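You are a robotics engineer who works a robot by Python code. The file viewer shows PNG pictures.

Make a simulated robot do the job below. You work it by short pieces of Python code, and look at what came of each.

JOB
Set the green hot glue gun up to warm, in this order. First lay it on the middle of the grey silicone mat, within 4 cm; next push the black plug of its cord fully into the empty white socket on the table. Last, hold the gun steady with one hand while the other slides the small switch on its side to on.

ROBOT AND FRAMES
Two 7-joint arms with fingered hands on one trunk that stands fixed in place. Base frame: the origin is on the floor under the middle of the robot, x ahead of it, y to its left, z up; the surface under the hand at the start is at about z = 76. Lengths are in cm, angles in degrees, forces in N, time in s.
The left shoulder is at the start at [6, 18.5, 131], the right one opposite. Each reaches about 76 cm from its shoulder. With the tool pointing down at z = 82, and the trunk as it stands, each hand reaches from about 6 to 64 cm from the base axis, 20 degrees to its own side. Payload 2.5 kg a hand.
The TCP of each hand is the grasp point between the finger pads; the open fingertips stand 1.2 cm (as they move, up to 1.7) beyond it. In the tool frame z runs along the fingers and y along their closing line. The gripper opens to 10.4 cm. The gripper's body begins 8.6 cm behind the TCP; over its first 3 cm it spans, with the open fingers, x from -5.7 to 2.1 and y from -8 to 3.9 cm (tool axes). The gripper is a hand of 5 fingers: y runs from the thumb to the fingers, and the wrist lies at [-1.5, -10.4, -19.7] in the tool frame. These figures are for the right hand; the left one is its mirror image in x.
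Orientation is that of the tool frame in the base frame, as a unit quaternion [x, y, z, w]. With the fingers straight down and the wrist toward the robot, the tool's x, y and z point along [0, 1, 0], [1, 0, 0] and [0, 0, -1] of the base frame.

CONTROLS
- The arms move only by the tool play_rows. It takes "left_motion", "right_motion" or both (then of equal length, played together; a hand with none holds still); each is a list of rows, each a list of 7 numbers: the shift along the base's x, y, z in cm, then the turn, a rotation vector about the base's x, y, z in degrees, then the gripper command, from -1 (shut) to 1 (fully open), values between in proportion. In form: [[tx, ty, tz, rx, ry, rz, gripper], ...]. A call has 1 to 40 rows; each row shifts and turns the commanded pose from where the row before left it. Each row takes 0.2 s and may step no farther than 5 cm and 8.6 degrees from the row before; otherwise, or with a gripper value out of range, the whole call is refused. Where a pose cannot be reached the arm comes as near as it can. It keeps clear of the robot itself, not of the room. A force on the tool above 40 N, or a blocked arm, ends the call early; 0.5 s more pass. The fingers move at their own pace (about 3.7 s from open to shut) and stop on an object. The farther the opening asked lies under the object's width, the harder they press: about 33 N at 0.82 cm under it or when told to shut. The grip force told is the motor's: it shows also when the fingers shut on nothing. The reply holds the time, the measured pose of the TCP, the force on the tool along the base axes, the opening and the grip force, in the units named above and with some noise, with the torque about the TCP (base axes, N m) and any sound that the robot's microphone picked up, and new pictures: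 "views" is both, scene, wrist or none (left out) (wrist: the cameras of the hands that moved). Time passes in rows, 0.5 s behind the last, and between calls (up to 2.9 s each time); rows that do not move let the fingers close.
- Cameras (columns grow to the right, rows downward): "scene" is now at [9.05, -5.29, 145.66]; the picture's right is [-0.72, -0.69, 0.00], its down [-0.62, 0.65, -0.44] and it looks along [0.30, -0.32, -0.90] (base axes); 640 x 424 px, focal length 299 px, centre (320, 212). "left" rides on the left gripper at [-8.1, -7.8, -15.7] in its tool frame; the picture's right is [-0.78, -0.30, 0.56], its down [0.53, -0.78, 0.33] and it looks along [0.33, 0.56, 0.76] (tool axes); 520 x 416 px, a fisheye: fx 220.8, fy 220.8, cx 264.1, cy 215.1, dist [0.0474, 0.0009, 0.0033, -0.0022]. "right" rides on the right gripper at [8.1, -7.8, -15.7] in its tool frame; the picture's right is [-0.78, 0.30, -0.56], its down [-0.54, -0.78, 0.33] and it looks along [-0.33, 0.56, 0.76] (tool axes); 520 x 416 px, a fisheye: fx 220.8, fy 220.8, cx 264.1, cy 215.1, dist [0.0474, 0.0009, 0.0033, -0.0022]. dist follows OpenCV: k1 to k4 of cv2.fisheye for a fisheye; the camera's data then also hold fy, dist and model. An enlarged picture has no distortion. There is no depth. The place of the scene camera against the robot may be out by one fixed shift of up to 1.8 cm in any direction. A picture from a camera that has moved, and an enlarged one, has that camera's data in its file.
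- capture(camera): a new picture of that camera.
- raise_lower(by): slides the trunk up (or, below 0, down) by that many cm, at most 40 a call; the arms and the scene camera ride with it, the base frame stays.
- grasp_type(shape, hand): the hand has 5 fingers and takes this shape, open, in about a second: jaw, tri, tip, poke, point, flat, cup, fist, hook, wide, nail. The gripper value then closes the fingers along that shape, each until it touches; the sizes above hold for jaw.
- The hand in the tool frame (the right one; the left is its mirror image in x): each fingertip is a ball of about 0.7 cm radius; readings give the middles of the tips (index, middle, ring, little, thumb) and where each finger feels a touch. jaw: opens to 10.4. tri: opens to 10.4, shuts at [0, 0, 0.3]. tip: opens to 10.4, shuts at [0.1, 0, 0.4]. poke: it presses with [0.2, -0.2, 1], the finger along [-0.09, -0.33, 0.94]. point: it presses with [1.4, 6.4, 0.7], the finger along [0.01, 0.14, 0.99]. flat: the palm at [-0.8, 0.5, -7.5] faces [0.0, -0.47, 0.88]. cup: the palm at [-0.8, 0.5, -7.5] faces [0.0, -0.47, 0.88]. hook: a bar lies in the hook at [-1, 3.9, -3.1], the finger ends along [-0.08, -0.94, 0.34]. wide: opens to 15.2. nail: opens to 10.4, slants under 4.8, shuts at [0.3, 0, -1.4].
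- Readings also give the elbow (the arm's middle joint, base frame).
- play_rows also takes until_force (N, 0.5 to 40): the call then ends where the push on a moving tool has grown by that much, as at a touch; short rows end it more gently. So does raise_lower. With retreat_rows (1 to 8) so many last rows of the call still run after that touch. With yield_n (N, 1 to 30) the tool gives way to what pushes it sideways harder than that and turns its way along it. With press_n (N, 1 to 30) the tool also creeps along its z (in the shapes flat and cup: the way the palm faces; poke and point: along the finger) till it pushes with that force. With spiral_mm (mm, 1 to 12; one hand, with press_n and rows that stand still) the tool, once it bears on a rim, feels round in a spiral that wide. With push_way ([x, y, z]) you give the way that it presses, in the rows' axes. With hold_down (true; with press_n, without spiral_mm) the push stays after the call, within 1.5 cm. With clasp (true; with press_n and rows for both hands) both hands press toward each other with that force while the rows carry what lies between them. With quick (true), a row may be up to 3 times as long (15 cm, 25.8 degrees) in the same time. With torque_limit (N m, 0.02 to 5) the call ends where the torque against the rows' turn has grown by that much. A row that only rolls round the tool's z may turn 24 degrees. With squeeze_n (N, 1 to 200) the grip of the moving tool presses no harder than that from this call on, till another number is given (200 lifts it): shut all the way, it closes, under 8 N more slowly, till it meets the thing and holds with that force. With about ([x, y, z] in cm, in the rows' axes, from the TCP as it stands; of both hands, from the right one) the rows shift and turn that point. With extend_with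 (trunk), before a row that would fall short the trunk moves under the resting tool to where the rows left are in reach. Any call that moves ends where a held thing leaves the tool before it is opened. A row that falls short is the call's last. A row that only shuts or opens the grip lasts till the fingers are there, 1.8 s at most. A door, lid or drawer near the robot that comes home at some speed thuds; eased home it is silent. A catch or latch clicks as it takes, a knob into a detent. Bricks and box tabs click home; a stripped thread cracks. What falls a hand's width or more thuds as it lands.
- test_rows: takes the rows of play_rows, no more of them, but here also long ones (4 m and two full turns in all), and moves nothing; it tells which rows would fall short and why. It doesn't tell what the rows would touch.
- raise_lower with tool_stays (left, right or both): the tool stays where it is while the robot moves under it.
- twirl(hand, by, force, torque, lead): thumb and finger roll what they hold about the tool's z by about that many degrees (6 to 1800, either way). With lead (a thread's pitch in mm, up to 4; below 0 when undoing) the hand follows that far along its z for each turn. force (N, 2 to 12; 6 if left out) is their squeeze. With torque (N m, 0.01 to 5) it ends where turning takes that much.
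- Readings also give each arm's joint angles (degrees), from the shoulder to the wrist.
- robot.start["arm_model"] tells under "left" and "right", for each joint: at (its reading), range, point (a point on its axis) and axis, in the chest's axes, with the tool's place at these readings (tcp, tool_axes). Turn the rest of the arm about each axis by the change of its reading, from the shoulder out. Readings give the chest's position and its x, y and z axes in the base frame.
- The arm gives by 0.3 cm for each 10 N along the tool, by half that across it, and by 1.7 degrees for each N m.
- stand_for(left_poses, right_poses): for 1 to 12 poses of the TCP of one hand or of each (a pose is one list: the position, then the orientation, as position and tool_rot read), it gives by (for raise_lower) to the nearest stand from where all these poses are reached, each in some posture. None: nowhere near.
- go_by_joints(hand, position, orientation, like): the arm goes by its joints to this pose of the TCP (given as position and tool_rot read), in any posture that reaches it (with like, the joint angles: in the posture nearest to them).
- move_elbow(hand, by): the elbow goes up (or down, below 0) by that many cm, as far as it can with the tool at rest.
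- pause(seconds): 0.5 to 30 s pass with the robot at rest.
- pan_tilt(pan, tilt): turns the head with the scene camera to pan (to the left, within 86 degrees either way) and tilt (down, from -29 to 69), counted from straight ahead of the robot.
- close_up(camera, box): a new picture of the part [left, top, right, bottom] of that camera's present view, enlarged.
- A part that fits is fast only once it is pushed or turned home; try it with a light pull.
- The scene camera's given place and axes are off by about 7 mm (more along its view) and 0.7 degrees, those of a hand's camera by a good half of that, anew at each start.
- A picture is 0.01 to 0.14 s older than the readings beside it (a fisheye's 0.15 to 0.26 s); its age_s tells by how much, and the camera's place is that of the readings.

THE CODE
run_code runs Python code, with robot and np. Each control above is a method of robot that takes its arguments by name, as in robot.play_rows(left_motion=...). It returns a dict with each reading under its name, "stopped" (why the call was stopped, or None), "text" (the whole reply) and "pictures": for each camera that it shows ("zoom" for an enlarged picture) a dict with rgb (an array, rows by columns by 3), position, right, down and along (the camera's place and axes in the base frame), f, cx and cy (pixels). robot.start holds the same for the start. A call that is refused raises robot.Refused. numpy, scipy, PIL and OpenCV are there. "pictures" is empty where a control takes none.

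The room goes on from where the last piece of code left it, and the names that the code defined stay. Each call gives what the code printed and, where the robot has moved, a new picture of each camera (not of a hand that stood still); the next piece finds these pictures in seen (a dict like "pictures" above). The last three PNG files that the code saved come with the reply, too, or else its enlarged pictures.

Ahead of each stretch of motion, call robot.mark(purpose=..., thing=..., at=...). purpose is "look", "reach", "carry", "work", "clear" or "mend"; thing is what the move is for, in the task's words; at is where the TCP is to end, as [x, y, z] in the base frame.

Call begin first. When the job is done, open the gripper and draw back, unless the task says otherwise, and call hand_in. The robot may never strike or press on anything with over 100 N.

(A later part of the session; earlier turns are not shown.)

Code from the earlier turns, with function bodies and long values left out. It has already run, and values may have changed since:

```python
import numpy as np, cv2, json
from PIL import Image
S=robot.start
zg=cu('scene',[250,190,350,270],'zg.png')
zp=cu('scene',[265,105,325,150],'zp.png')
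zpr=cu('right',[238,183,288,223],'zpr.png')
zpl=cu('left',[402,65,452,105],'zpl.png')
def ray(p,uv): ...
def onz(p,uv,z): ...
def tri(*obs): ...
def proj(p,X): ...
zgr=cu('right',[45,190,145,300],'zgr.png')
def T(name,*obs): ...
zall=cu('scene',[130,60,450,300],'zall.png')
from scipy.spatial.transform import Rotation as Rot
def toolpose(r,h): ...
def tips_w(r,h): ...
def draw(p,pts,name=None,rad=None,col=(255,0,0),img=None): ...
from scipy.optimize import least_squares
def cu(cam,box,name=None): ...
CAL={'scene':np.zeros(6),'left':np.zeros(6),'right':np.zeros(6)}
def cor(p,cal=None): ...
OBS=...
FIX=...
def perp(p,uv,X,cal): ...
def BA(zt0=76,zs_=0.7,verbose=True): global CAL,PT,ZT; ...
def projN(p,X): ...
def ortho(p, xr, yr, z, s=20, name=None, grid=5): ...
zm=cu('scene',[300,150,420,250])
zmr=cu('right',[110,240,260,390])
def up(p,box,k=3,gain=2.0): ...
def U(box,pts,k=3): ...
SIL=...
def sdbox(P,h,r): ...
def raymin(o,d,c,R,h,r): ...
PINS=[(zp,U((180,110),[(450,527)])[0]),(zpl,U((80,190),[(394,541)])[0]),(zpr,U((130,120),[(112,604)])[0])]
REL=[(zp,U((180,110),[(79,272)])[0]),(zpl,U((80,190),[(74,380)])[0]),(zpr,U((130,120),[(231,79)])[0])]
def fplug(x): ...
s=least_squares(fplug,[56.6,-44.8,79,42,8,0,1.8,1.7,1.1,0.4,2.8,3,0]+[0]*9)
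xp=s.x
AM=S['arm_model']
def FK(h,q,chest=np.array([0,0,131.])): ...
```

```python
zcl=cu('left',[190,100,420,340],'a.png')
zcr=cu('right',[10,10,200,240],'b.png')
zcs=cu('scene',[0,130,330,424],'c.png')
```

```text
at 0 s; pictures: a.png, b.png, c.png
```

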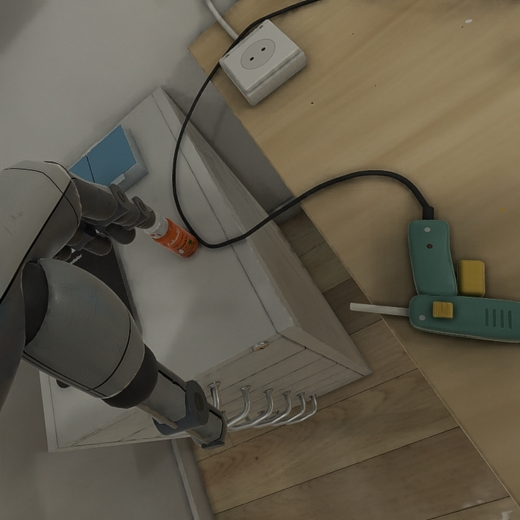

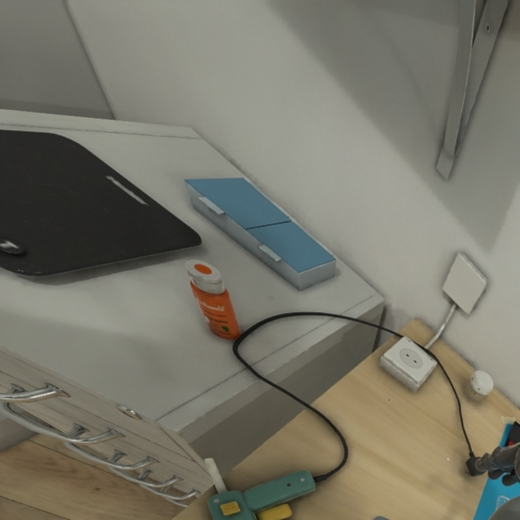

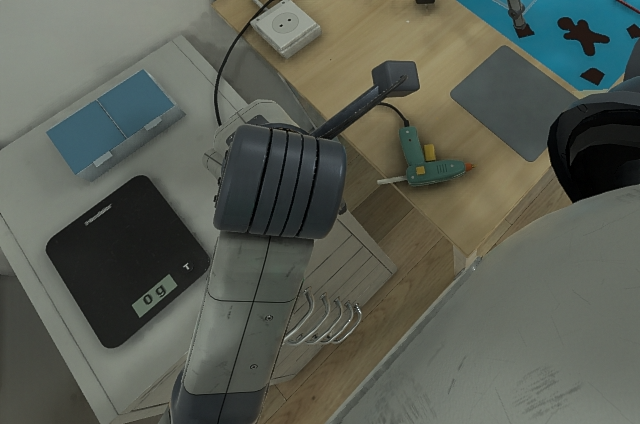

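```python
def TC(name,*obs):
    X,e=tri(*[(cor(p),uv) for p,uv in obs]); print(name,X,e); return X
TC('cab near corner',(zcl,(294,322)),(zcr,(172,432)))
TC('cab far corner',(zcl,(161,87)),(zcr,(384,298)),(zcs,(181,35)))
TC('bottle base',(zcl,(188,246)),(zcr,(225,328)))
TC('cord bend',(zcl,(205,245)),(zcr,(235,346)))
from scipy.optimize import minimize
def Rtool(yaw,tx=0,ty=0):
    # yaw about base z; tx>0: fingers lean toward tool +y ; ty>0: fingers lean toward tool +x
    R0=np.array([[0,1,0],[1,0,0],[0,0,-1.]]).T
    return Rot.from_euler('z',yaw,degrees=True).as_matrix()@R0@Rot.from_euler('x',-tx,degrees=True).as_matrix()@Rot.from_euler('y',ty,degrees=True).as_matrix()
def IKall(h,p,R,cz,n=24,seed=0,q0=None):
    rg=np.array(AM[h]['range']);rng=np.random.default_rng(seed);out=[]
    ch=np.array([0,0,cz])
    def f(q):
        a,B,_=FK(h,q,ch); return np.concatenate([a-p,np.degrees(Rot.from_matrix(B@R.T).as_rotvec())*0.3])
    for i in range(n):
        qq=rng.uniform(rg[:,0],rg[:,1]) if (q0 is None or i>0) else np.clip(q0,rg[:,0]+.1,rg[:,1]-.1)
        s=least_squares(f,qq,bounds=(rg[:,0],rg[:,1]),max_nfev=40)
        out.append((np.linalg.norm(s.fun),s.x,FK(h,s.x,ch)[2][3]))
    return out
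def pose(p,R): return list(map(float,p))+list(map(float,Rot.from_matrix(R).as_quat()))
print(Rtool(-90,0,45),Rtool(-90,35,0))
for nm,kw in [('opt1 45',dict(right_poses=[pose([70.5,-21,80.8],Rtool(-90,0,45)),pose([70.5,-21,84],Rtool(-90,0,45)),pose([56.4,-44.8,79.3],Rtool(-46,0,40))])),
 ('opt1 40',dict(right_poses=[pose([70.5,-21,80.8],Rtool(-90,0,40))])),
 ('opt1 50',dict(right_poses=[pose([70.5,-21,80.8],Rtool(-90,0,50))])),
 ('optX',dict(right_poses=[pose([70.3,-21,80.6],Rtool(0,13,-20)),pose([56.4,-44.8,79.3],Rtool(44,8,-20))])),
 ('left poke',dict(left_poses=[pose([27,-36,79.6],Rtool(-90,35,0))])),
 ('left poke45',dict(left_poses=[pose([27,-37,79.6],Rtool(-90,45,0))])),
 ]:
    print(nm,robot.stand_for(**kw)['text'])
```

```text
cab near corner [35.91 -6.31 74.8 ] [0.2, 0.2]
cab far corner [87.4  -5.81 74.15] [0.39, 0.2, 0.19]
bottle base [52.76  1.6  74.94] [0.17, 0.17]
cord bend [51.61 -0.58 74.19] [0.03, 0.03]
[[ 0.71  0.    0.71]
 [ 0.   -1.    0.  ]
 [ 0.71  0.   -0.71]] [[ 1.    0.    0.  ]
 [ 0.   -0.82 -0.57]
 [ 0.    0.57 -0.82]]
opt1 45 by: -40.0
opt1 40 by: None
opt1 50 by: -40.0
optX by: -30.0
left poke by: -40.0
left poke45 by: -40.0
at 0 s; pictures: scene
```

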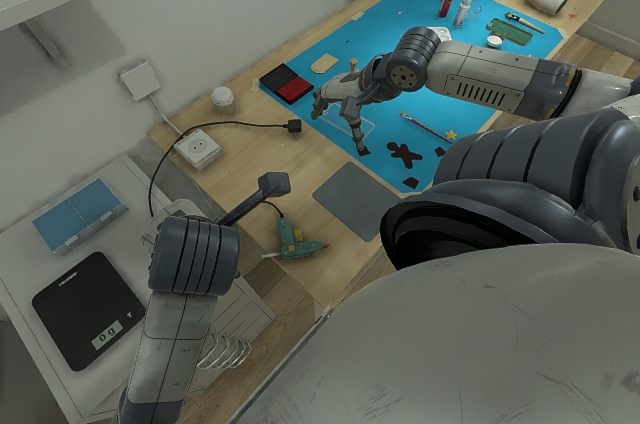

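```python
last=S
def rows_between(p0,R0,p1,R1,g,n=None,step=4.5,astep=8):
    rv=np.degrees(Rot.from_matrix(R1@R0.T).as_rotvec()); d=np.array(p1,float)-p0
    if n is None: n=int(max(1,np.ceil(np.linalg.norm(d)/step),np.ceil(np.linalg.norm(rv)/astep)))
    return [list(d/n)+list(rv/n)+[g] for i in range(n)]
def test(h,wps):
    p,R=toolpose(last,h);rows=[]
    for p1,R1 in wps:
        rows+=rows_between(p,R,p1,R1,1,n=1);p,R=np.array(p1,float),R1
    return robot.test_rows(**{h+'_motion':[[float(a) for a in r] for r in rows]})
for dz in (20,25,30,35):
    for nm,R in (('1-45',Rtool(-90,0,45)),('1-50',Rtool(-90,0,50)),('X',Rtool(0,13,-20))):
        r=test('right',[([55,-30,84+dz],R),([70.4,-21,80.7+dz],R)])
        o=IKall('right',np.array([70.4,-21,80.7]),R,131-dz,8);o.sort(key=lambda a:a[0])
        print(dz,nm,r['text'].replace('\n',' | '),'\n    my',round(o[0][0],2),o[0][1])
```

```text
20 1-45 every row is in reach | right fingertips at the last pose, as now bent (base frame): [[70.9, -26.7, 100.8], [69.7, -26.8, 99.5], [68.3, -26.8, 98.6], [65.9, -26.6, 98.9], [70.4, -15.0, 100.4]] 
    my 0.0 [ 62.35  -5.27 -22.77  17.99 142.03  58.56 -40.23]
20 1-50 every row is in reach | right fingertips at the last pose, as now bent (base frame): [[70.9, -26.7, 100.9], [69.8, -26.8, 99.5], [68.4, -26.8, 98.4], [66.0, -26.6, 98.5], [70.4, -15.0, 100.4]] 
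    my 0.0 [ 62.66   3.21 -63.    27.28  -6.26 -62.78 153.07]
20 X every row is in reach | right fingertips at the last pose, as now bent (base frame): [[76.0, -20.4, 101.4], [76.0, -22.0, 101.9], [75.8, -23.5, 102.9], [75.1, -24.2, 105.0], [64.5, -20.9, 99.1]] 
    my 0.0 [  87.72  -12.17  146.9    32.85  -13.81   12.73 -145.76]
25 1-45 every row is in reach | right fingertips at the last pose, as now bent (base frame): [[70.9, -26.7, 105.8], [69.7, -26.8, 104.5], [68.3, -26.8, 103.6], [65.9, -26.6, 103.9], [70.4, -15.0, 105.4]] 
    my 0.0 [ 60.7  -19.41  33.53  36.87 -83.23 -54.2  118.09]
25 1-50 every row is in reach | right fingertips at the last pose, as now bent (base frame): [[70.9, -26.7, 105.9], [69.8, -26.8, 104.5], [68.4, -26.8, 103.4], [66.0, -26.6, 103.5], [70.4, -15.0, 105.4]] 
    my 0.0 [ 90.2  -22.83 140.69  42.29 -32.73  31.91 -16.38]
25 X every row is in reach | right fingertips at the last pose, as now bent (base frame): [[76.0, -20.4, 106.4], [76.0, -22.0, 106.9], [75.8, -23.5, 107.9], [75.1, -24.2, 110.0], [64.5, -20.9, 104.1]] 
    my 0.0 [  90.84  -21.01  122.85   42.54 -125.44  -16.13  -13.15]
30 1-45 every row is in reach | right fingertips at the last pose, as now bent (base frame): [[70.9, -26.7, 110.8], [69.7, -26.8, 109.5], [68.3, -26.8, 108.6], [65.9, -26.6, 108.9], [70.4, -15.0, 110.4]] 
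    my 0.0 [  85.27   12.45 -100.17   44.48 -142.36   74.56  -27.98]
30 1-50 every row is in reach | right fingertips at the last pose, as now bent (base frame): [[70.9, -26.7, 110.9], [69.8, -26.8, 109.5], [68.4, -26.8, 108.4], [66.0, -26.6, 108.5], [70.4, -15.0, 110.4]] 
    my 0.0 [  75.53   14.9   -79.98   49.83 -163.99   78.17  -28.84]
30 X every row is in reach | right fingertips at the last pose, as now bent (base frame): [[76.0, -20.4, 111.4], [76.0, -22.0, 111.9], [75.8, -23.5, 112.9], [75.1, -24.2, 115.0], [64.5, -20.9, 109.1]] 
    my 0.0 [ 100.07  -21.32  130.41   47.08 -131.7   -18.07  -14.68]
35 1-45 every row is in reach | right fingertips at the last pose, as now bent (base frame): [[70.9, -26.7, 115.8], [69.7, -26.8, 114.5], [68.3, -26.8, 113.6], [65.9, -26.6, 113.9], [70.4, -15.0, 115.4]] 
    my 0.0 [  81.21   13.53  -74.97   47.76 -159.8    83.41  -40.1 ]
35 1-50 every row is in reach | right fingertips at the last pose, as now bent (base frame): [[70.9, -26.7, 115.9], [69.8, -26.8, 114.5], [68.4, -26.8, 113.4], [66.0, -26.6, 113.5], [70.4, -15.0, 115.4]] 
    my 0.0 [ 59.21  -6.18  -8.52  53.56 137.38  75.88 -64.86]
35 X every row is in reach | right fingertips at the last pose, as now bent (base frame): [[76.0, -20.4, 116.4], [76.0, -22.0, 116.9], [75.8, -23.5, 117.9], [75.1, -24.2, 120.0], [64.5, -20.9, 114.1]] 
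    my 0.0 [ 105.78  -22.    129.4    48.11 -129.88  -23.56  -17.26]
at 0 s; pictures: scene
```

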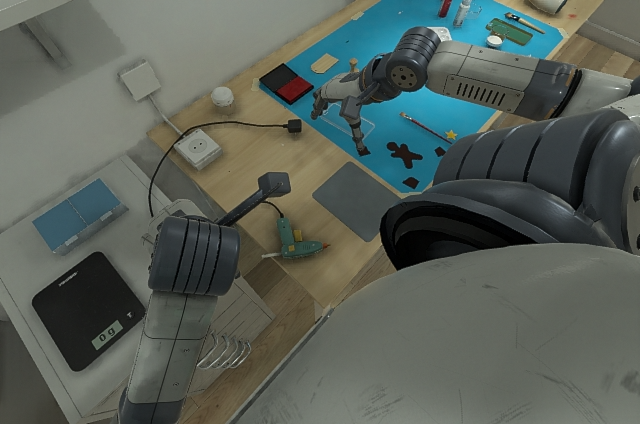

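```python
for dz in (20,25,30,35):
    for nm,R in (('35',Rtool(-90,35,0)),('50',Rtool(-90,50,0)),('-75 50',Rtool(-75,50,0))):
        r=test('left',[([30,-15,86+dz],R),([28,-36,79.6+dz],R)])
        o=IKall('left',np.array([28,-36,79.6]),R,131-dz,8);o.sort(key=lambda a:a[0])
        print(dz,nm,r['text'].replace('\n',' | '),'\n    my',round(o[0][0],2),o[0][1],o[0][2])
```

```text
20 35 every row is in reach | left fingertips at the last pose, as now bent (base frame): [[27.3, -40.9, 102.7], [29.0, -41.1, 102.7], [30.7, -40.9, 103.1], [32.2, -39.6, 104.5], [27.9, -31.3, 96.1]] 
    my 0.0 [  66.35  -19.61 -114.     64.7    97.53    5.14  -21.58] [ 28.41   7.72 100.29]
20 50 every row is in reach | left fingertips at the last pose, as now bent (base frame): [[27.3, -40.0, 103.9], [29.0, -40.1, 103.9], [30.7, -39.8, 104.2], [32.2, -38.2, 105.2], [27.9, -32.4, 95.0]] 
    my 0.0 [  54.64  -16.52 -110.9    57.97   54.53   21.51    8.78] [26.26  9.03 95.74]
20 -75 50 left hand would fall short: row 2 (row 2: the arm would meet the robot's body; short by 2.9 cm and 0.0 degrees; the last pose is in reach with the trunk moved by -20.0 cm; with extend_with the robot looks for a place from which the rows are in reach) | left fingertips at the last pose, as now bent (base frame): [[28.3, -40.0, 103.9], [30.0, -39.7, 103.9], [31.6, -39.0, 104.2], [32.6, -37.0, 105.2], [26.9, -32.5, 95.0]] 
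    my 0.0 [  45.92  -13.87 -105.54   68.52  107.58   23.08  -54.27] [24.12 10.16 92.7 ]
25 35 every row is in reach | left fingertips at the last pose, as now bent (base frame): [[27.3, -40.9, 107.7], [29.0, -41.1, 107.7], [30.7, -40.9, 108.1], [32.2, -39.6, 109.5], [27.9, -31.3, 101.1]] 
    my 0.26 [  69.3   -15.79 -105.58   74.39 -163.95    6.16 -121.7 ] [29.62  9.3  96.49]
25 50 every row is in reach | left fingertips at the last pose, as now bent (base frame): [[27.3, -40.0, 108.9], [29.0, -40.1, 108.9], [30.7, -39.8, 109.2], [32.2, -38.2, 110.2], [27.9, -32.4, 100.0]] 
    my 0.36 [  54.62  -11.37  -99.02   71.19 -131.9    -7.75 -171.23] [27.08 11.24 90.64]
25 -75 50 left hand would fall short: row 2 (row 2: the arm would meet the robot's body; short by 1.5 cm and 0.0 degrees; the last pose is in reach with the trunk moved by -15.0 cm; with extend_with the robot looks for a place from which the rows are in reach) | left fingertips at the last pose, as now bent (base frame): [[28.3, -40.0, 108.9], [30.0, -39.7, 108.9], [31.6, -39.0, 109.2], [32.6, -37.0, 110.2], [26.9, -32.5, 100.0]] 
    my 0.5 [  27.01  -12.26  -75.77   78.66 -164.     10.04 -172.  ] [18.23 10.87 83.08]
30 35 left hand would fall short: row 2 (row 2: the arm would meet the other arm; short by 5.5 cm and 0.0 degrees; the last pose is in reach with the trunk moved by 5.0 cm; with extend_with the robot looks for a place from which the rows are in reach) | left fingertips at the last pose, as now bent (base frame): [[27.3, -40.9, 112.7], [29.0, -41.1, 112.7], [30.7, -40.9, 113.1], [32.2, -39.6, 114.5], [27.9, -31.3, 106.1]] 
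    my 0.28 [  77.29  -15.12 -103.01   79.7    29.51   -9.17   51.74] [30.83  9.58 94.93]
30 50 left hand would fall short: row 2 (row 2: the arm would meet the other arm; short by 5.1 cm and 0.0 degrees; the last pose is in reach with the trunk moved by 5.0 cm; with extend_with the robot looks for a place from which the rows are in reach) | left fingertips at the last pose, as now bent (base frame): [[27.3, -40.0, 113.9], [29.0, -40.1, 113.9], [30.7, -39.8, 114.2], [32.2, -38.2, 115.2], [27.9, -32.4, 105.0]] 
    my 0.26 [  55.41   -9.66  -90.86   79.69 -133.96    2.21 -170.38] [27.61 12.   86.05]
30 -75 50 left hand would fall short: row 2 (row 2: the arm would meet the other arm; short by 4.4 cm and 0.0 degrees; the last pose is in reach with the trunk moved by -10.0 cm; with extend_with the robot looks for a place from which the rows are in reach) | left fingertips at the last pose, as now bent (base frame): [[28.3, -40.0, 113.9], [30.0, -39.7, 113.9], [31.6, -39.0, 114.2], [32.6, -37.0, 115.2], [26.9, -32.5, 105.0]] 
    my 0.39 [  28.08  -13.48  -72.56   86.94 -164.     20.27 -172.  ] [18.67 10.35 78.51]
35 35 left hand would fall short: row 2 (row 2: the arm would meet the robot's body; short by 5.2 cm and 0.0 degrees; the last pose is in reach with the trunk moved by -5.0 cm; with extend_with the robot looks for a place from which the rows are in reach) | left fingertips at the last pose, as now bent (base frame): [[27.3, -40.9, 117.7], [29.0, -41.1, 117.7], [30.7, -40.9, 118.1], [32.2, -39.6, 119.5], [27.9, -31.3, 111.1]] 
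    my 0.0 [ 100.52  -19.08 -112.19   83.19  -24.64   -8.96  131.3 ] [30.63  7.93 99.8 ]
35 50 left hand would fall short: row 2 (row 2: the arm would meet the other arm; short by 3.8 cm and 0.0 degrees; the last pose is in reach with the trunk moved by -5.0 cm; with extend_with the robot looks for a place from which the rows are in reach) | left fingertips at the last pose, as now bent (base frame): [[27.3, -40.0, 118.9], [29.0, -40.1, 118.9], [30.7, -39.8, 119.2], [32.2, -38.2, 120.2], [27.9, -32.4, 110.0]] 
    my 0.15 [  57.02  -10.02  -84.04   85.23 -131.91   11.   -171.85] [28.12 11.84 81.88]
35 -75 50 left hand would fall short: row 2 (row 2: the arm would meet the robot's body; short by 2.8 cm and 0.0 degrees; the last pose is in reach with the trunk moved by -5.0 cm; with extend_with the robot looks for a place from which the rows are in reach) | left fingertips at the last pose, as now bent (base frame): [[28.3, -40.0, 118.9], [30.0, -39.7, 118.9], [31.6, -39.0, 119.2], [32.6, -37.0, 120.2], [26.9, -32.5, 110.0]] 
    my 0.0 [ 36.42 -14.23 -74.8   93.29   7.37 -28.8   24.83] [21.67  9.99 75.63]
at 0 s; pictures: scene
```

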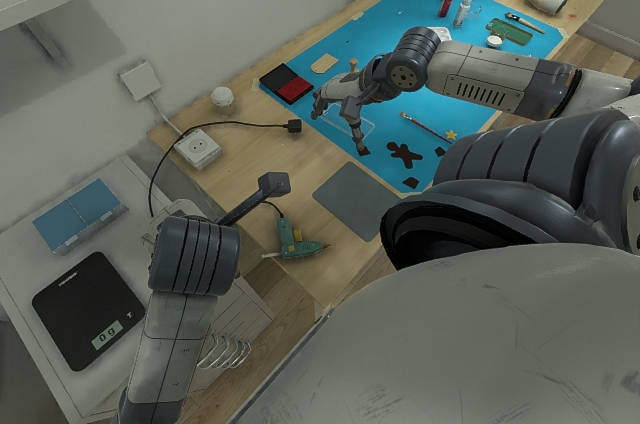

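```python
import re
def short(r):
    t=r['text'].split('\n')[0]
    if t.startswith('every'): return 'ok'
    m=re.findall(r'row \d+: ([^;]*); short by ([\d.]+) cm and ([\d.]+)',t); return str(m)
dz=24
for x in (27,29.5):
  for y in (-38,-40):
    for yaw in (-85,-95,-105):
        print(x,y,yaw,[short(test('left',[([30,-15,86+dz],Rtool(yaw,t,0)),([x,y,79.6+dz],Rtool(yaw,t,0))])) for t in (25,35,45)])
# gun frame
ga=PT['g tip']-PT['g stick'];ga[2]=0;ga/=np.linalg.norm(ga);gb=np.array([-ga[1],ga[0],0]);print(ga,gb,np.degrees(np.arctan2(gb[1],gb[0])))
def ortho2(p,O,ex,ey,xr,yr,s=50):
    xs=np.arange(xr[0],xr[1],1/s); ys=np.arange(yr[1],yr[0],-1/s)
    X,Y=np.meshgrid(xs,ys)
    u,v=projN(cor(p),O+X[...,None]*ex+Y[...,None]*ey)
    im=cv2.remap(np.ascontiguousarray(p['rgb']),u.astype(np.float32),v.astype(np.float32),cv2.INTER_CUBIC)
    im=np.clip(im*1.4,0,255).astype(np.uint8);ov=im.copy()
    for x in range(int(np.ceil(xr[0])),int(xr[1])+1):
        c=int(round((x-xr[0])*s));cv2.line(ov,(c,0),(c,im.shape[0]),(255,255,255),1);cv2.putText(im,str(x),(c+2,12),0,0.4,(255,255,0),1)
    for y in range(int(np.ceil(yr[0])),int(yr[1])+1):
        r=int(round((yr[1]-y)*s));cv2.line(ov,(0,r),(im.shape[1],r),(255,255,255),1);cv2.putText(im,str(y),(2,r-2),0,0.4,(255,255,0),1)
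    return cv2.addWeighted(im,0.8,ov,0.2,0)
gO=PT['g tip']-12*ga; gO[2]=ZT+1.25;print(gO)
Image.fromarray(ortho2(zg,gO,ga,gb,(-2,13),(-3,10))).save('a.png')
Image.fromarray(ortho2(zgr,gO,ga,gb,(-2,13),(-3,10))).save('b.png')
```

```text
27 -38 -85 ['[("the arm would meet the robot\'s body", \'4.0\', \'0.0\')]', '[("the arm would meet the robot\'s body", \'2.0\', \'0.0\')]', '[("the arm would meet the robot\'s body", \'1.2\', \'0.0\')]']
27 -38 -95 ['[("the arm would meet the robot\'s body", \'3.7\', \'0.0\')]', '[("the arm would meet the robot\'s body", \'1.9\', \'0.0\')]', '[("the arm would meet the robot\'s body", \'1.9\', \'0.0\')]']
27 -38 -105 ['[("the arm would meet the robot\'s body", \'4.7\', \'0.0\')]', '[("the arm would meet the robot\'s body", \'3.8\', \'0.0\')]', '[("the arm would meet the robot\'s body", \'3.5\', \'0.0\')]']
27 -40 -85 ['[("the arm would meet the robot\'s body", \'5.3\', \'0.0\')]', '[("the arm would meet the robot\'s body", \'3.9\', \'0.0\')]', '[("the arm would meet the robot\'s body", \'3.2\', \'0.0\')]']
27 -40 -95 ['[("the arm would meet the robot\'s body", \'5.5\', \'0.0\')]', '[("the arm would meet the robot\'s body", \'3.4\', \'0.0\')]', '[("the arm would meet the robot\'s body", \'3.4\', \'0.0\')]']
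27 -40 -105 ['[("the arm would meet the robot\'s body", \'6.4\', \'0.0\')]', '[("the arm would meet the robot\'s body", \'5.4\', \'0.0\')]', '[("the arm would meet the robot\'s body", \'5.2\', \'0.0\')]']
29.5 -38 -85 ['[("the arm would meet the robot\'s body", \'3.3\', \'0.0\')]', '[("the arm would meet the robot\'s body", \'1.2\', \'0.0\')]', '[("the arm would meet the robot\'s body", \'0.3\', \'0.0\')]']
29.5 -38 -95 ['[("the arm would meet the robot\'s body", \'4.2\', \'0.0\')]', '[("the arm would meet the robot\'s body", \'2.3\', \'0.0\')]', '[("the arm would meet the robot\'s body", \'2.0\', \'0.0\')]']
29.5 -38 -105 ['[("the arm would meet the robot\'s body", \'5.4\', \'0.0\')]', '[("the arm would meet the robot\'s body", \'4.3\', \'0.0\')]', '[("the arm would meet the robot\'s body", \'4.0\', \'0.0\')]']
29.5 -40 -85 ['[("the arm would meet the robot\'s body", \'5.0\', \'0.0\')]', '[("the arm would meet the robot\'s body", \'3.0\', \'0.0\')]', '[("the arm would meet the robot\'s body", \'2.4\', \'0.0\')]']
29.5 -40 -95 ['[("the arm would meet the robot\'s body", \'5.3\', \'0.0\')]', '[("the arm would meet the robot\'s body", \'3.9\', \'0.0\')]', '[("the arm would meet the robot\'s body", \'3.8\', \'0.0\')]']
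29.5 -40 -105 ['[("the arm would meet the robot\'s body", \'6.9\', \'0.0\')]', '[("the arm would meet the robot\'s body", \'6.0\', \'0.0\')]', '[("the arm would meet the robot\'s body", \'6.0\', \'0.0\')]']
[-0.58 -0.81  0.  ] [ 0.81 -0.58  0.  ] -35.71958755534758
[ 31.51 -16.04  77.13]
at 0 s; pictures: scene, a.png, b.png
```

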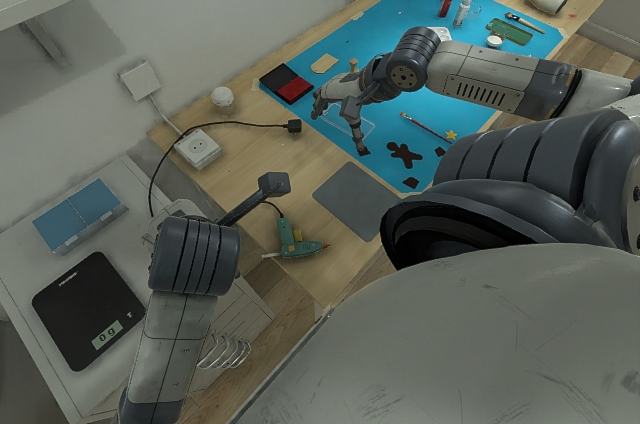

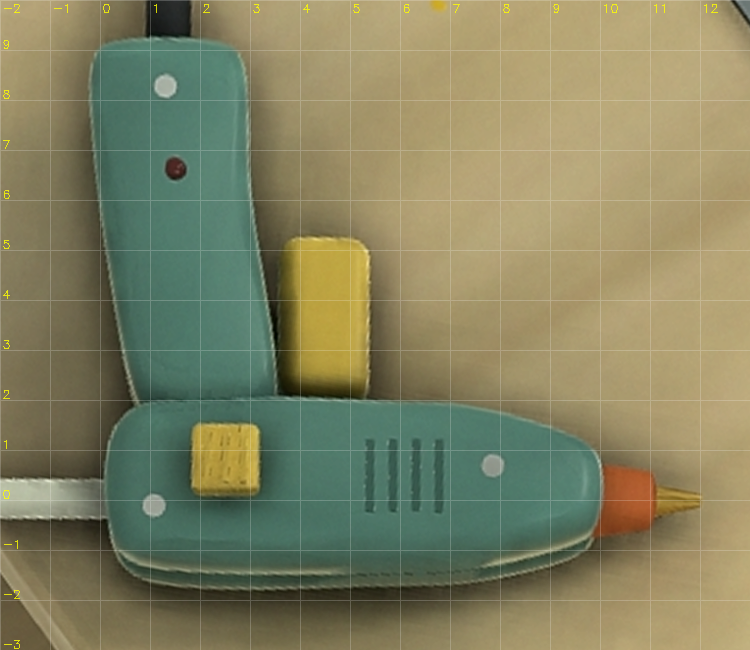

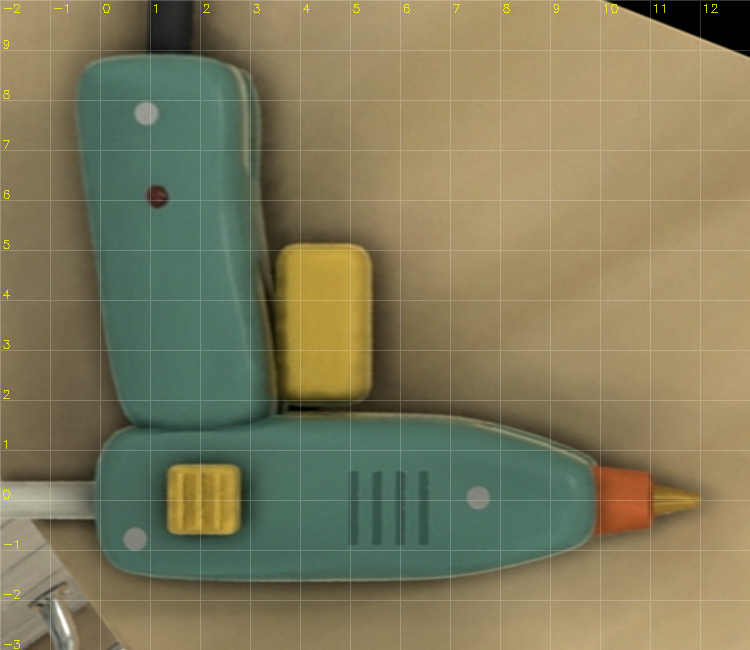

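```python
from scipy.spatial.transform import Slerp
from scipy.interpolate import PchipInterpolator
CMD={h:toolpose(S,h) for h in('left','right')}; GR={'left':1.0,'right':1.0}
def gcmd(w): return 2*w/10.4-1
def path(h,wps,g=None,n=None,v=3.2,w=6.5,start=None):
    """smooth rows through waypoints [(p,R),...]"""
    p0,R0=start or CMD[h]
    P=np.array([p0]+[np.array(a,float) for a,b in wps]);Rs=Rot.from_matrix(np.array([R0]+[b for a,b in wps]))
    seg=[max(np.linalg.norm(P[i+1]-P[i])/v,np.degrees((Rs[i+1]*Rs[i].inv()).magnitude())/w,1e-3) for i in range(len(wps))]
    u=np.concatenate([[0],np.cumsum(seg)]);fp=PchipInterpolator(u,P);fr=Slerp(u,Rs)
    if n is None: n=int(max(2,np.ceil(u[-1])+2))
    k=np.arange(n)+.5; ra=min(3,n/2); sp=np.minimum(1,np.minimum(k,n-k)/ra); t=np.concatenate([[0],np.cumsum(sp)]);t=np.minimum(t/t[-1]*u[-1],u[-1])
    pp=fp(t);rr=fr(t);g=GR[h] if g is None else g
    return [[float(a) for a in list(pp[i+1]-pp[i])+list(np.degrees((rr[i+1]*rr[i].inv()).as_rotvec()))+[g]] for i in range(n)]
def endpose(h,rows):
    p,R=CMD[h];p=p.copy()
    for r in rows: p+=r[:3];R=Rot.from_rotvec(np.radians(r[3:6])).as_matrix()@R
    return p,R
def play(left=None,right=None,show=True,**kw):
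    global last
    a={}
    if left is not None:a['left_motion']=left
    if right is not None:a['right_motion']=right
    r=robot.play_rows(**a,**kw); last={**last,**r}
    for h,rows in(('left',left),('right',right)):
        if rows is None: continue
        GR[h]=rows[-1][6]
        CMD[h]=toolpose(r,h) if (r['stopped'] or 'press_n' in kw or 'yield_n' in kw) else endpose(h,rows)
    if show: print(r['text'])
    return r
YG=np.degrees(np.arctan2(gb[1],gb[0]))
Gp=gO+7.5*ga+0.05*gb; Gp[2]=ZT+2.05; print(Gp)
Rg=Rtool(YG)
rr=path('right',[(Gp+[1.0,-1.5,11],Rtool(YG+3)),(Gp+[0,0,6],Rg)],gcmd(5.8),n=14)
lr=path('left',[([32,4,112],Rtool(-70,20))],1,n=14)
print(np.array(rr),np.array(lr))
print(robot.test_rows(left_motion=lr,right_motion=rr)['text'])
```

```text
[ 27.17 -22.15  77.93]
[[-0.19  0.41 -0.1  -0.   -0.   -0.63  0.12]
 [-0.54  1.2  -0.32 -0.01 -0.   -1.9   0.12]
 [-0.87  1.9  -0.65 -0.01 -0.01 -3.17  0.12]
 [-0.97  2.1  -0.95 -0.01 -0.01 -3.8   0.12]
 [-0.9   1.92 -1.11 -0.01 -0.01 -3.8   0.12]
 [-0.83  1.73 -1.26 -0.01 -0.01 -3.8   0.12]
 [-0.76  1.54 -1.38 -0.01 -0.01 -3.8   0.12]
 [-0.69  1.34 -1.47 -0.01 -0.01 -3.8   0.12]
 [-0.62  1.15 -1.55 -0.01 -0.01 -3.8   0.12]
 [-0.56  0.96 -1.6  -0.01 -0.01 -3.8   0.12]
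 [-0.48  0.77 -1.84 -0.   -0.   -1.53  0.12]
 [-0.34  0.51 -1.82  0.    0.   -1.05  0.12]
 [-0.18  0.24 -1.14  0.    0.   -0.63  0.12]
 [-0.06  0.07 -0.38  0.    0.   -0.21  0.12]] [[-0.    0.14  0.15 -0.18 -0.27 -1.05  1.  ]
 [-0.01  0.42  0.46 -0.55 -0.8  -3.15  1.  ]
 [-0.01  0.69  0.76 -0.92 -1.33 -5.24  1.  ]
 [-0.02  0.83  0.91 -1.11 -1.6  -6.29  1.  ]
 [-0.02  0.83  0.91 -1.11 -1.6  -6.29  1.  ]
 [-0.02  0.83  0.91 -1.11 -1.6  -6.29  1.  ]
 [-0.02  0.83  0.91 -1.11 -1.6  -6.29  1.  ]
 [-0.02  0.83  0.91 -1.11 -1.6  -6.29  1.  ]
 [-0.02  0.83  0.91 -1.11 -1.6  -6.29  1.  ]
 [-0.02  0.83  0.91 -1.11 -1.6  -6.29  1.  ]
 [-0.02  0.83  0.91 -1.11 -1.6  -6.29  1.  ]
 [-0.01  0.69  0.76 -0.92 -1.33 -5.24  1.  ]
 [-0.01  0.41  0.46 -0.55 -0.8  -3.15  1.  ]
 [-0.    0.14  0.15 -0.18 -0.27 -1.05  1.  ]]
left hand would fall short: row 7, 8, 9, 10, 11, 12 (row 7: joint 4 at its end (1 is at the shoulder); short by 0.7 cm and 3.0 degrees; another posture of the arm reaches the last pose; with extend_with the robot looks for a place from which the rows are in reach)
left fingertips at the last pose, as now bent (base frame): [[33.2, -1.4, 113.7], [34.8, -1.0, 113.7], [36.4, -0.3, 114.1], [37.5, 1.1, 115.8], [30.0, 9.1, 109.8]]
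right fingertips at the last pose, as now bent (base frame): [[32.1, -24.9, 83.5], [31.2, -26.3, 83.4], [30.2, -27.7, 83.8], [29.1, -28.8, 85.7], [22.2, -18.6, 83.6]]
at 0 s; pictures: scene
```

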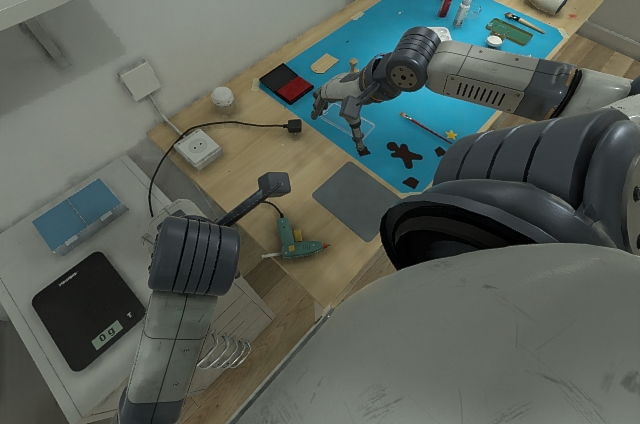

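```python
for P,R in (([35,3,110],Rtool(-65,20)),([37,4,111],Rtool(-65,20)),([36,2,110],Rtool(-70,15)),([38,4,112],Rtool(-60,20))):
    lr=path('left',[(P,R)],1,n=14)
    print(P,short(robot.test_rows(left_motion=lr,right_motion=rr)))
    # onward to the switch, trunk 24 lower emulated
    for t in (20,30):
        R2=Rtool(-88,t);tip=np.array([26.6,-38.2,79.5+24]);
        print('   ',short(test('left',[(P,R),(tip-R2@[-1.4,6.3,0]+[0,6,4],R2),(tip-R2@[-1.4,6.3,0],R2)])))
```

```text
[35, 3, 110] ok
    ok
    ok
[37, 4, 111] ok
    ok
    ok
[36, 2, 110] ok
    ok
    ok
[38, 4, 112] ok
    ok
    ok
at 0 s; pictures: scene
```

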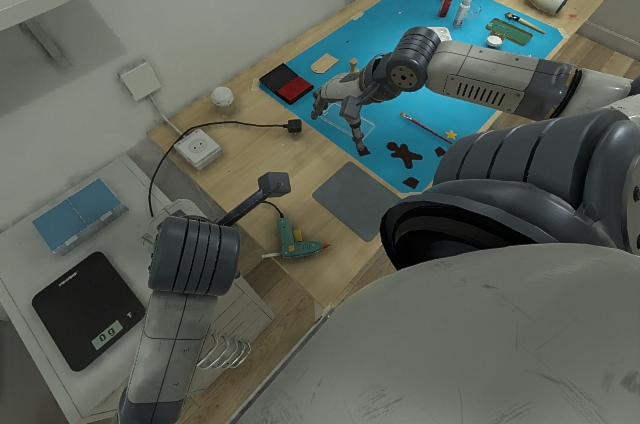

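```python
robot.mark(purpose='reach',thing='green hot glue gun',at=[float(a) for a in Gp])
r=robot.grasp_type(shape='tri',hand='right');print(r['right_fingertips'])
lr=path('left',[([35,4,111],Rtool(-65,20))],1,n=14)
assert short(robot.test_rows(left_motion=lr,right_motion=rr))=='ok'
r=play(lr,rr,views='none')
```

```text
[[0.66, 5.71, 0.23], [-0.95, 5.88, 0.39], [-2.58, -0.85, -5.01], [-3.57, -0.9, -5.6], [-0.06, -5.94, 0.24]]
time_s: 4.2
left_position: [34.89, 3.94, 111.18]
left_tool_rot: [0.961, 0.213, 0.038, 0.17]
left_wrist_force: [0.2, 0.2, 0.5]
left_moment: [0.02, -0.02, -0.02]
left_opening: 10.37
left_gripper_force: 0.1
left_shape: jaw
left_fingertips: [[-0.56, 5.83, 0.28], [1.08, 5.93, 0.42], [2.79, 5.98, 0.04], [4.22, 5.7, -1.95], [0.05, -5.86, 0.19]]
left_joint angles: [21.3, 45.3, -23.2, 135.2, 70.9, -64.8, -9.8]
left_elbow: [14.64, 37.31, 113.61]
right_position: [26.95, -22.09, 83.88]
right_tool_rot: [0.89, 0.457, -0.002, 0.002]
right_wrist_force: [0.3, 0.2, 0.0]
right_moment: [-0.02, -0.04, 0.01]
right_opening: 5.68
right_gripper_force: 0.1
right_shape: tri
right_fingertips: [[0.89, 3.58, 0.43], [-0.91, 3.62, 0.39], [-2.5, -0.68, -5.5], [-3.73, -0.75, -6.12], [0.02, -3.69, 0.23]]
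right_joint angles: [-31.9, 19.8, -16.4, 120.0, -27.2, -67.1, 68.3]
right_elbow: [-5.77, -27.33, 108.24]
left joints allow a turn about the tool's z of: [200.0, -20.0]
right joints allow a turn about the tool's z of: [40.0, -80.0]
trunk travel left (down, up): [-70.5, 23.5]
chest position: [-0.04, -0.03, 131.02]
chest axes: [[1.0, 0.0, 0.0001], [0.0, 1.0, -0.0001], [-0.0001, 0.0001, 1.0]]
head pan, tilt: [-46.4, 64.2]
at 4 s; pictures: scene, right, left
```

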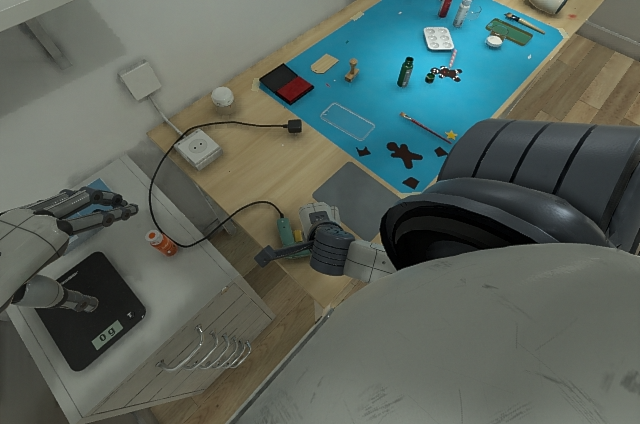

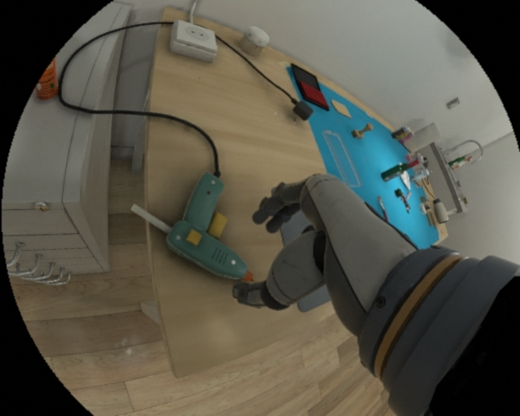

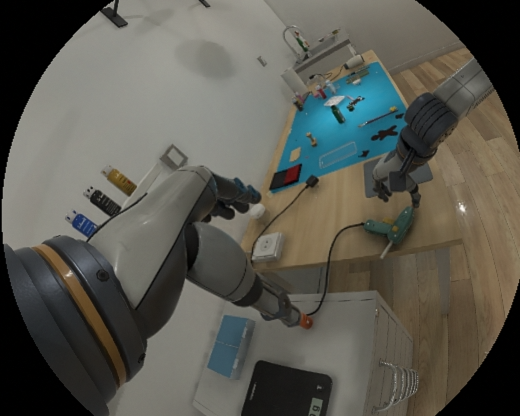

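```python
def look(cam,X,half,name=None,marks=None):
    p=robot.capture(camera=cam)['pictures'][cam];p['cam']=cam
    u,v=proj(cor(p),X);H,W=p['rgb'].shape[:2]
    hx=half*(1.5 if cam=='scene' else 1)
    z=cu(cam,[max(0,u-hx),max(0,v-half),min(W,u+hx),min(H,v+half)])
    if name: draw(cor(z),marks or [],name)
    return z
g2r=look('right',gO+3.5*ga+3*gb,65,'a.png',[PT[n] for n in PT])
s2l=look('left',PT['hole1']+[-3,-1,-1],28,'b.png',[PT[n] for n in PT])
g2l=look('left',gO+3.5*ga+3*gb,38,'c.png',[PT[n] for n in PT])
for z in (g2r,s2l,g2l): print({n:proj(cor(z),PT[n]).round(1).tolist() for n in PT if np.all(np.abs(proj(cor(z),PT[n])-260)<260)})
```

```text
{'g hscrew': [305.1, 97.1], 'g led': [288.4, 135.4], 'g rscrew': [168.8, 299.0], 'g fscrew': [377.9, 385.8], 'g tip': [462.5, 455.5], 'g switch': [231.8, 297.6], 'T specky': [428.2, 154.2]}
{'hole1': [175.0, 275.7], 'hole2': [187.5, 231.4], 'T speck': [474.1, 222.4], 'screw1': [74.2, 351.5], 'screw2': [116.0, 217.6]}
{'g hscrew': [99.3, 240.8], 'g led': [132.6, 249.0], 'g rscrew': [271.8, 308.0], 'g fscrew': [343.2, 179.4], 'g tip': [411.1, 121.4], 'g stick': [186.1, 430.0], 'g switch': [269.6, 270.4], 'T specky': [129.6, 167.5]}
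at 4 s; pictures: a.png, b.png, c.png
```

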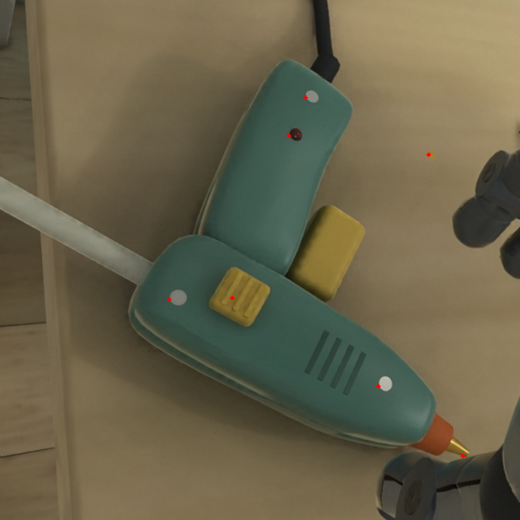

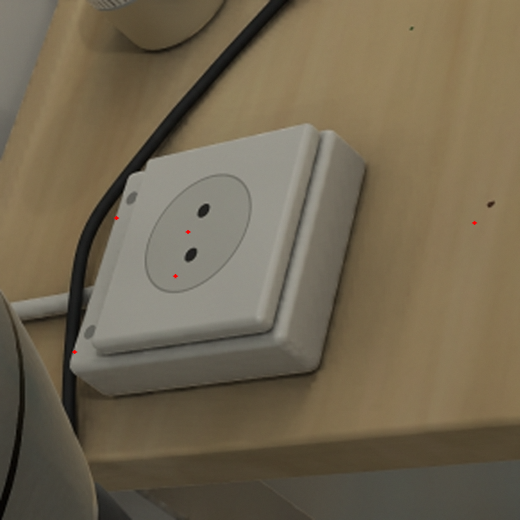

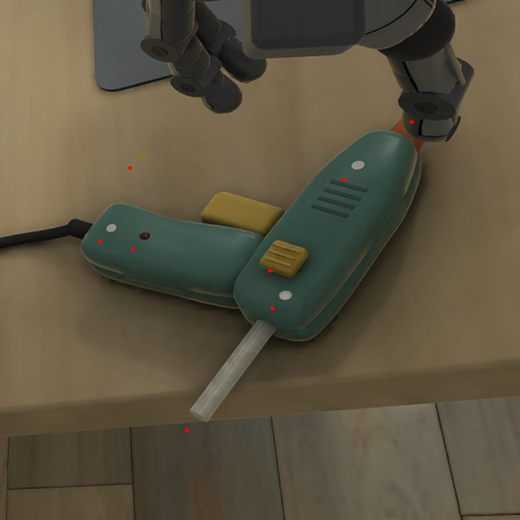

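```python
for n,o in {'g hscrew':[(g2r,(311.5,96)),(g2l,(111,228))],'g led':[(g2r,(295.5,134.5)),(g2l,(144.5,236))],'g rscrew':[(g2r,(178,297)),(g2l,(285,295.5))],
 'g fscrew':[(g2r,(385,383.5)),(g2l,(357.5,165))],'g switch':[(g2r,(239,296)),(g2l,(283,255))],'T specky':[(g2r,(432,156)),(g2l,(143,157))],'g stick':[(g2l,(199,416))],
 'hole1':[(s2l,(190.5,254.5))],'hole2':[(s2l,(203.5,210.5))],'T speck':[(s2l,(490.5,204))],'screw1':[(s2l,(90,331.5))],'screw2':[(s2l,(131.5,198))]}.items(): OBS[n]+=o
def BA(zt0=75.92,zs_=0.3,verbose=True,sp=0.1,sr=0.15):
    global CAL,PT,ZT,NU
    names=list(OBS)
    key=lambda p:(p['cam'],)+tuple(np.round(p['position'],0))
    keys=[]
    def kid(p):
        for i,(c,P) in enumerate(keys):
            if c==p['cam'] and np.linalg.norm(P-p['position'])<0.5: return i
        keys.append((p['cam'],np.array(p['position'])));return len(keys)-1
    rec=[]
    for i,n in enumerate(names):
        for p,uv in OBS[n]: rec.append((p,uv,i,None))
    for p,uv,X in FIX: rec.append((p,uv,-1,X))
    ci=np.array([['scene','left','right'].index(p['cam']) for p,*_ in rec]);ki=np.array([kid(p) for p,*_ in rec]);pi=np.array([a[2] for a in rec])
    O=np.array([p['position'] for p,*_ in rec]);RR=np.array([np.array([p['right'],p['down'],p['along']]).T for p,*_ in rec])
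    D=np.array([RR[i].T@ray(a[0],a[1])[1] for i,a in enumerate(rec)]);XF=np.array([a[3] if a[3] is not None else np.zeros(3) for a in rec]);fx=pi<0
    own=fx&(ci>0)
    nk=len(keys);nn=len(names);tb=[i for i,n in enumerate(names) if n.startswith('T ')]
    x0=np.concatenate([CAL['scene'],CAL['left'],CAL['right'],[zt0]]+[tri(*[(cor(p),uv) for p,uv in OBS[n]])[0] for n in names]+[np.zeros(6*nk)])
    def err(x):
        c=x[:18].reshape(3,6)[ci]+x[19+3*nn:].reshape(nk,6)[ki]*(~own)[:,None];X=x[19:19+3*nn].reshape(nn,3)
        o=O+np.einsum('nij,nj->ni',RR,c[:,:3]);d=np.einsum('nij,nj->ni',RR,Rot.from_rotvec(np.radians(c[:,3:])).apply(D))
        v=np.where(fx[:,None],XF,X[pi])-o;return v-d*(v*d).sum(1)[:,None],np.linalg.norm(v,axis=1),X
    def f(x):
        e,L,X=err(x)
        return np.concatenate([x[:18]/np.repeat([1.1,.5,.35,.35,.35,.35],3),[(x[18]-zt0)/zs_],(X[tb,2]-x[18])/0.03,(e/np.where(fx,0.15,0.015+0.0005*L)[:,None]).ravel(),(x[19+3*nn:].reshape(nk,6)/np.repeat([sp,sr],3)).ravel()])
    s=least_squares(f,x0,loss='soft_l1',f_scale=2.5);x=s.x
    CAL={'scene':x[:6],'left':x[6:12],'right':x[12:18]};ZT=x[18];e,L,X=err(x);PT=dict(zip(names,X));NU=x[19+3*nn:].reshape(nk,6)
    sd=np.sqrt(np.diag(np.linalg.inv(s.jac.T@s.jac)))
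    if verbose:
        print(CAL,'ZT',ZT,sd[18])
        for i,n in enumerate(names): print(f"{n:10s}",PT[n],'sd',sd[19+3*i:22+3*i],np.linalg.norm(e[pi==i],axis=1))
        print(np.linalg.norm(e[fx],axis=1))
        for k,n in zip(keys,NU): print(k,n)
BA()
```

```text
{'scene': array([-0.34, -0.27,  0.25,  0.56,  0.51, -0.2 ]), 'left': array([-0.03,  0.3 ,  0.27,  0.03, -0.31,  0.09]), 'right': array([ 0.79,  0.11, -0.67,  0.13, -0.19, -0.06])} ZT 75.98752789248441 0.19782194110646534
hole1      [ 70.03 -20.08  79.44] sd [0.23 0.13 0.22] [0.02 0.02 0.02 0.03]
hole2      [ 70.04 -21.98  79.42] sd [0.23 0.13 0.22] [0.02 0.02 0.02 0.03]
T speck    [ 59.65 -22.53  75.99] sd [0.18 0.12 0.2 ] [0.02 0.02 0.02 0.02]
screw1     [ 75.26 -18.01  78.59] sd [0.26 0.15 0.23] [0.02 0.03 0.02 0.02]
screw2     [ 75.3  -24.    78.53] sd [0.26 0.15 0.24] [0.03 0.03 0.02 0.03]
g hscrew   [ 36.81 -21.64  78.61] sd [0.1  0.1  0.18] [0.02 0.01 0.03 0.01 0.01]
g led      [ 35.39 -20.87  78.58] sd [0.1  0.1  0.18] [0.01 0.02 0.01 0.01 0.01]
g rscrew   [ 30.28 -16.68  78.69] sd [0.1  0.1  0.18] [0.   0.01 0.03 0.02 0.04]
g fscrew   [ 27.08 -22.5   78.62] sd [0.09 0.11 0.18] [0.01 0.02 0.02 0.02 0.01]
g tip      [ 24.45 -25.78  77.37] sd [0.1  0.11 0.21] [0.07 0.02 0.02]
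g stick    [ 34.13 -12.29  77.39] sd [0.11 0.1  0.19] [0.03 0.02 0.02 0.03]
g switch   [ 30.08 -18.26  79.08] sd [0.1  0.1  0.18] [0.02 0.02 0.02 0.03 0.05]
T specky   [ 36.01 -27.72  75.99] sd [0.1  0.11 0.2 ] [0.05 0.04 0.07 0.04 0.04]
pin        [ 55.53 -44.4   75.76] sd [0.24 0.2  0.29] [0.05 0.02 0.01]
T wspeck   [ 55.76 -39.19  75.99] sd [0.17 0.15 0.2 ] [0.02 0.02 0.01]
relief     [ 58.78 -42.49  78.86] sd [0.24 0.18 0.26] [0.03 0.01 0.01]
[0.05 0.05 0.07 0.17 0.05 0.06 0.05 0.22 0.07 0.09 0.03 0.08]
('scene', array([  9.05,  -5.29, 145.66])) [-0.   -0.    0.    0.05  0.04 -0.02]
('left', array([ 24.18, -13.24, 117.64])) [ 0.1  -0.02 -0.11  0.18  0.1   0.03]
('right', array([ 27.25, -29.75, 115.05])) [ 0.03  0.01 -0.01 -0.05 -0.03  0.03]
('left', array([ 22.14,  11.86, 123.23])) [-0.08  0.09  0.09 -0.21 -0.16 -0.02]
('right', array([ 25.58, -10.82,  99.47])) [-0.03  0.05 -0.06  0.04 -0.05 -0.05]
at 4 s; pictures: none, as the robot has not moved
```

```python
ga=PT['g tip']-PT['g stick'];ga[2]=0;ga/=np.linalg.norm(ga);gb=np.array([-ga[1],ga[0],0])
gO=PT['g tip']-12*ga; gO[2]=77.3
GL={n:np.array([(PT[n]-gO)@ga,(PT[n]-gO)@gb,PT[n][2]-gO[2]]) for n in PT if n.startswith('g ')};print(GL)
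Gp=gO+7.7*ga+0.05*gb; Gp[2]=77.62;print(Gp)
def sync(h,r=None): CMD[h]=toolpose(r or last,h)
sync('right')
rows=path('right',[(Gp,Rg)],n=5)
r=play(right=rows,views='none')
z=look('right',Gp,55,'a.png')
```

```text
{'g hscrew': array([1.43, 7.62, 1.31]), 'g led': array([1.63, 6.02, 1.28]), 'g rscrew': array([ 1.21, -0.57,  1.39]), 'g fscrew': array([7.8 , 0.22, 1.32]), 'g tip': array([12.  , -0.  ,  0.07]), 'g stick': array([-4.6 , -0.  ,  0.09]), 'g switch': array([2.6 , 0.19, 1.78])}
[ 27.   -22.31  77.62]
time_s: 5.7
left_position: [34.9, 3.94, 111.14]
left_tool_rot: [0.962, 0.212, 0.037, 0.169]
left_wrist_force: [-0.9, 1.0, -0.9]
left_moment: [0.01, -0.01, 0.01]
left_opening: 10.37
left_gripper_force: 0.0
left_shape: jaw
left_fingertips: [[-0.56, 5.83, 0.28], [1.08, 5.93, 0.42], [2.79, 5.98, 0.04], [4.22, 5.7, -1.95], [0.05, -5.86, 0.19]]
left_joint angles: [21.2, 45.3, -23.2, 135.2, 70.8, -64.8, -9.8]
left_elbow: [14.64, 37.31, 113.61]
right_position: [27.0, -22.23, 77.54]
right_tool_rot: [0.89, 0.456, 0.003, 0.001]
right_wrist_force: [0.0, -0.5, 0.6]
right_moment: [0.0, 0.0, -0.03]
right_opening: 5.68
right_gripper_force: 0.0
right_shape: tri
right_fingertips: [[0.89, 3.58, 0.43], [-0.91, 3.62, 0.39], [-2.5, -0.68, -5.5], [-3.73, -0.75, -6.12], [0.02, -3.69, 0.23]]
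right_joint angles: [-28.9, 16.8, -16.8, 104.1, -31.5, -55.2, 74.2]
right_elbow: [-5.04, -25.95, 107.56]
right joints allow a turn about the tool's z of: [40.0, -80.0]
trunk travel left (down, up): [-70.5, 23.5]
chest position: [-0.03, -0.04, 131.02]
chest axes: [[1.0, 0.0, 0.0], [0.0, 1.0, 0.0], [0.0, 0.0, 1.0]]
head pan, tilt: [-46.4, 64.2]
at 6 s; pictures: scene, right, a.png
```

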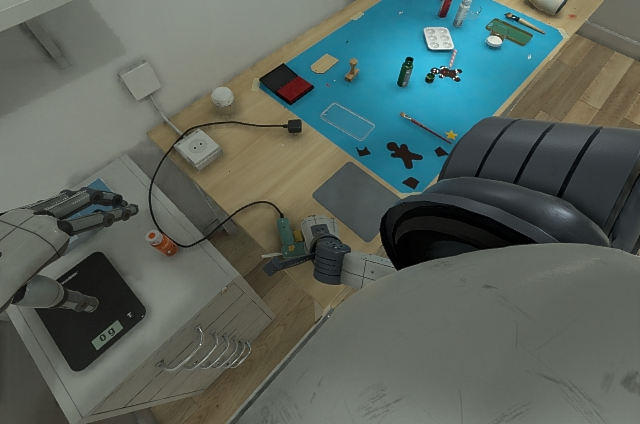

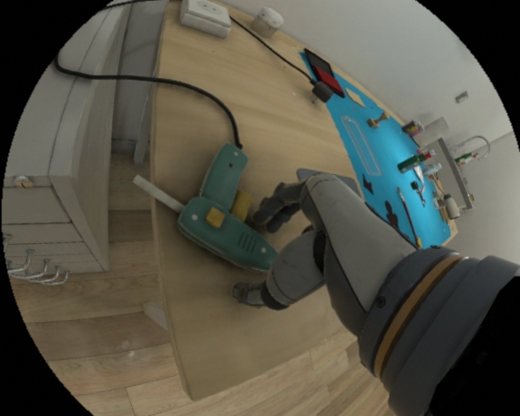

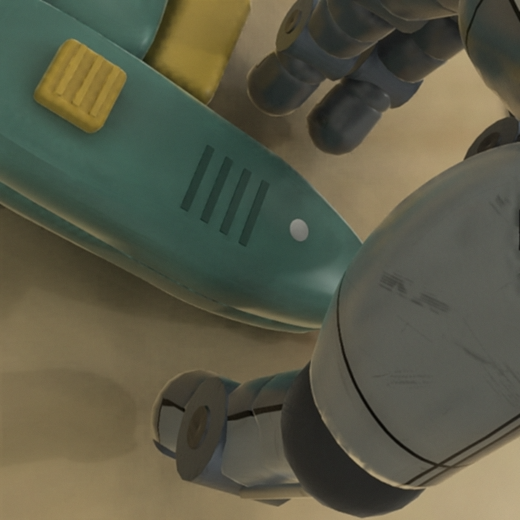

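```python
g3r=z
OBS['g fscrew'].append((g3r,(298.5,230)));OBS['g switch'].append((g3r,(81,86)))
def brief(r,h='right'):
    print('stopped',r['stopped'],'t',r['time_s'])
    for l in r['text'].split('\n'):
        if l.startswith(h) or not l.startswith(('left','right','trunk','chest','head','time')): print('  ',l)
r=play(right=[[0,0,0,0,0,0,-1]],squeeze_n=26,views='none',show=False);brief(r)
z=look('right',Gp+[2,2,0],65,'a.png')
```

```text
stopped None t 8.0
   right_position: [26.98, -22.26, 77.54]
   right_tool_rot: [0.889, 0.457, 0.002, 0.002]
   right_wrist_force: [-0.7, 0.0, -0.2]
   right_mean force: [0.12, 0.08, 0.04]
   right_moment: [-0.02, -0.04, -0.05]
   right_opening: 1.62
   right_gripper_force: 26.1
   right_shape: tri
   right_fingertips: [[0.94, 1.8, 0.4], [-0.96, 1.33, 0.42], [-2.51, -0.73, -6.12], [-3.62, -0.81, -6.57], [0.01, -1.99, 0.28]]
   right_touch: [[0.98, 1.35, 0.39], [-0.89, 0.9, 0.39], -, -, [0.04, -1.51, 0.31]]
   right_joint angles: [-29.0, 16.8, -16.8, 104.1, -31.6, -55.2, 74.3]
   right_elbow: [-5.04, -25.95, 107.56]
   right joints allow a turn about the tool's z of: [40.0, -80.0]
at 8 s; pictures: scene, right, a.png
```

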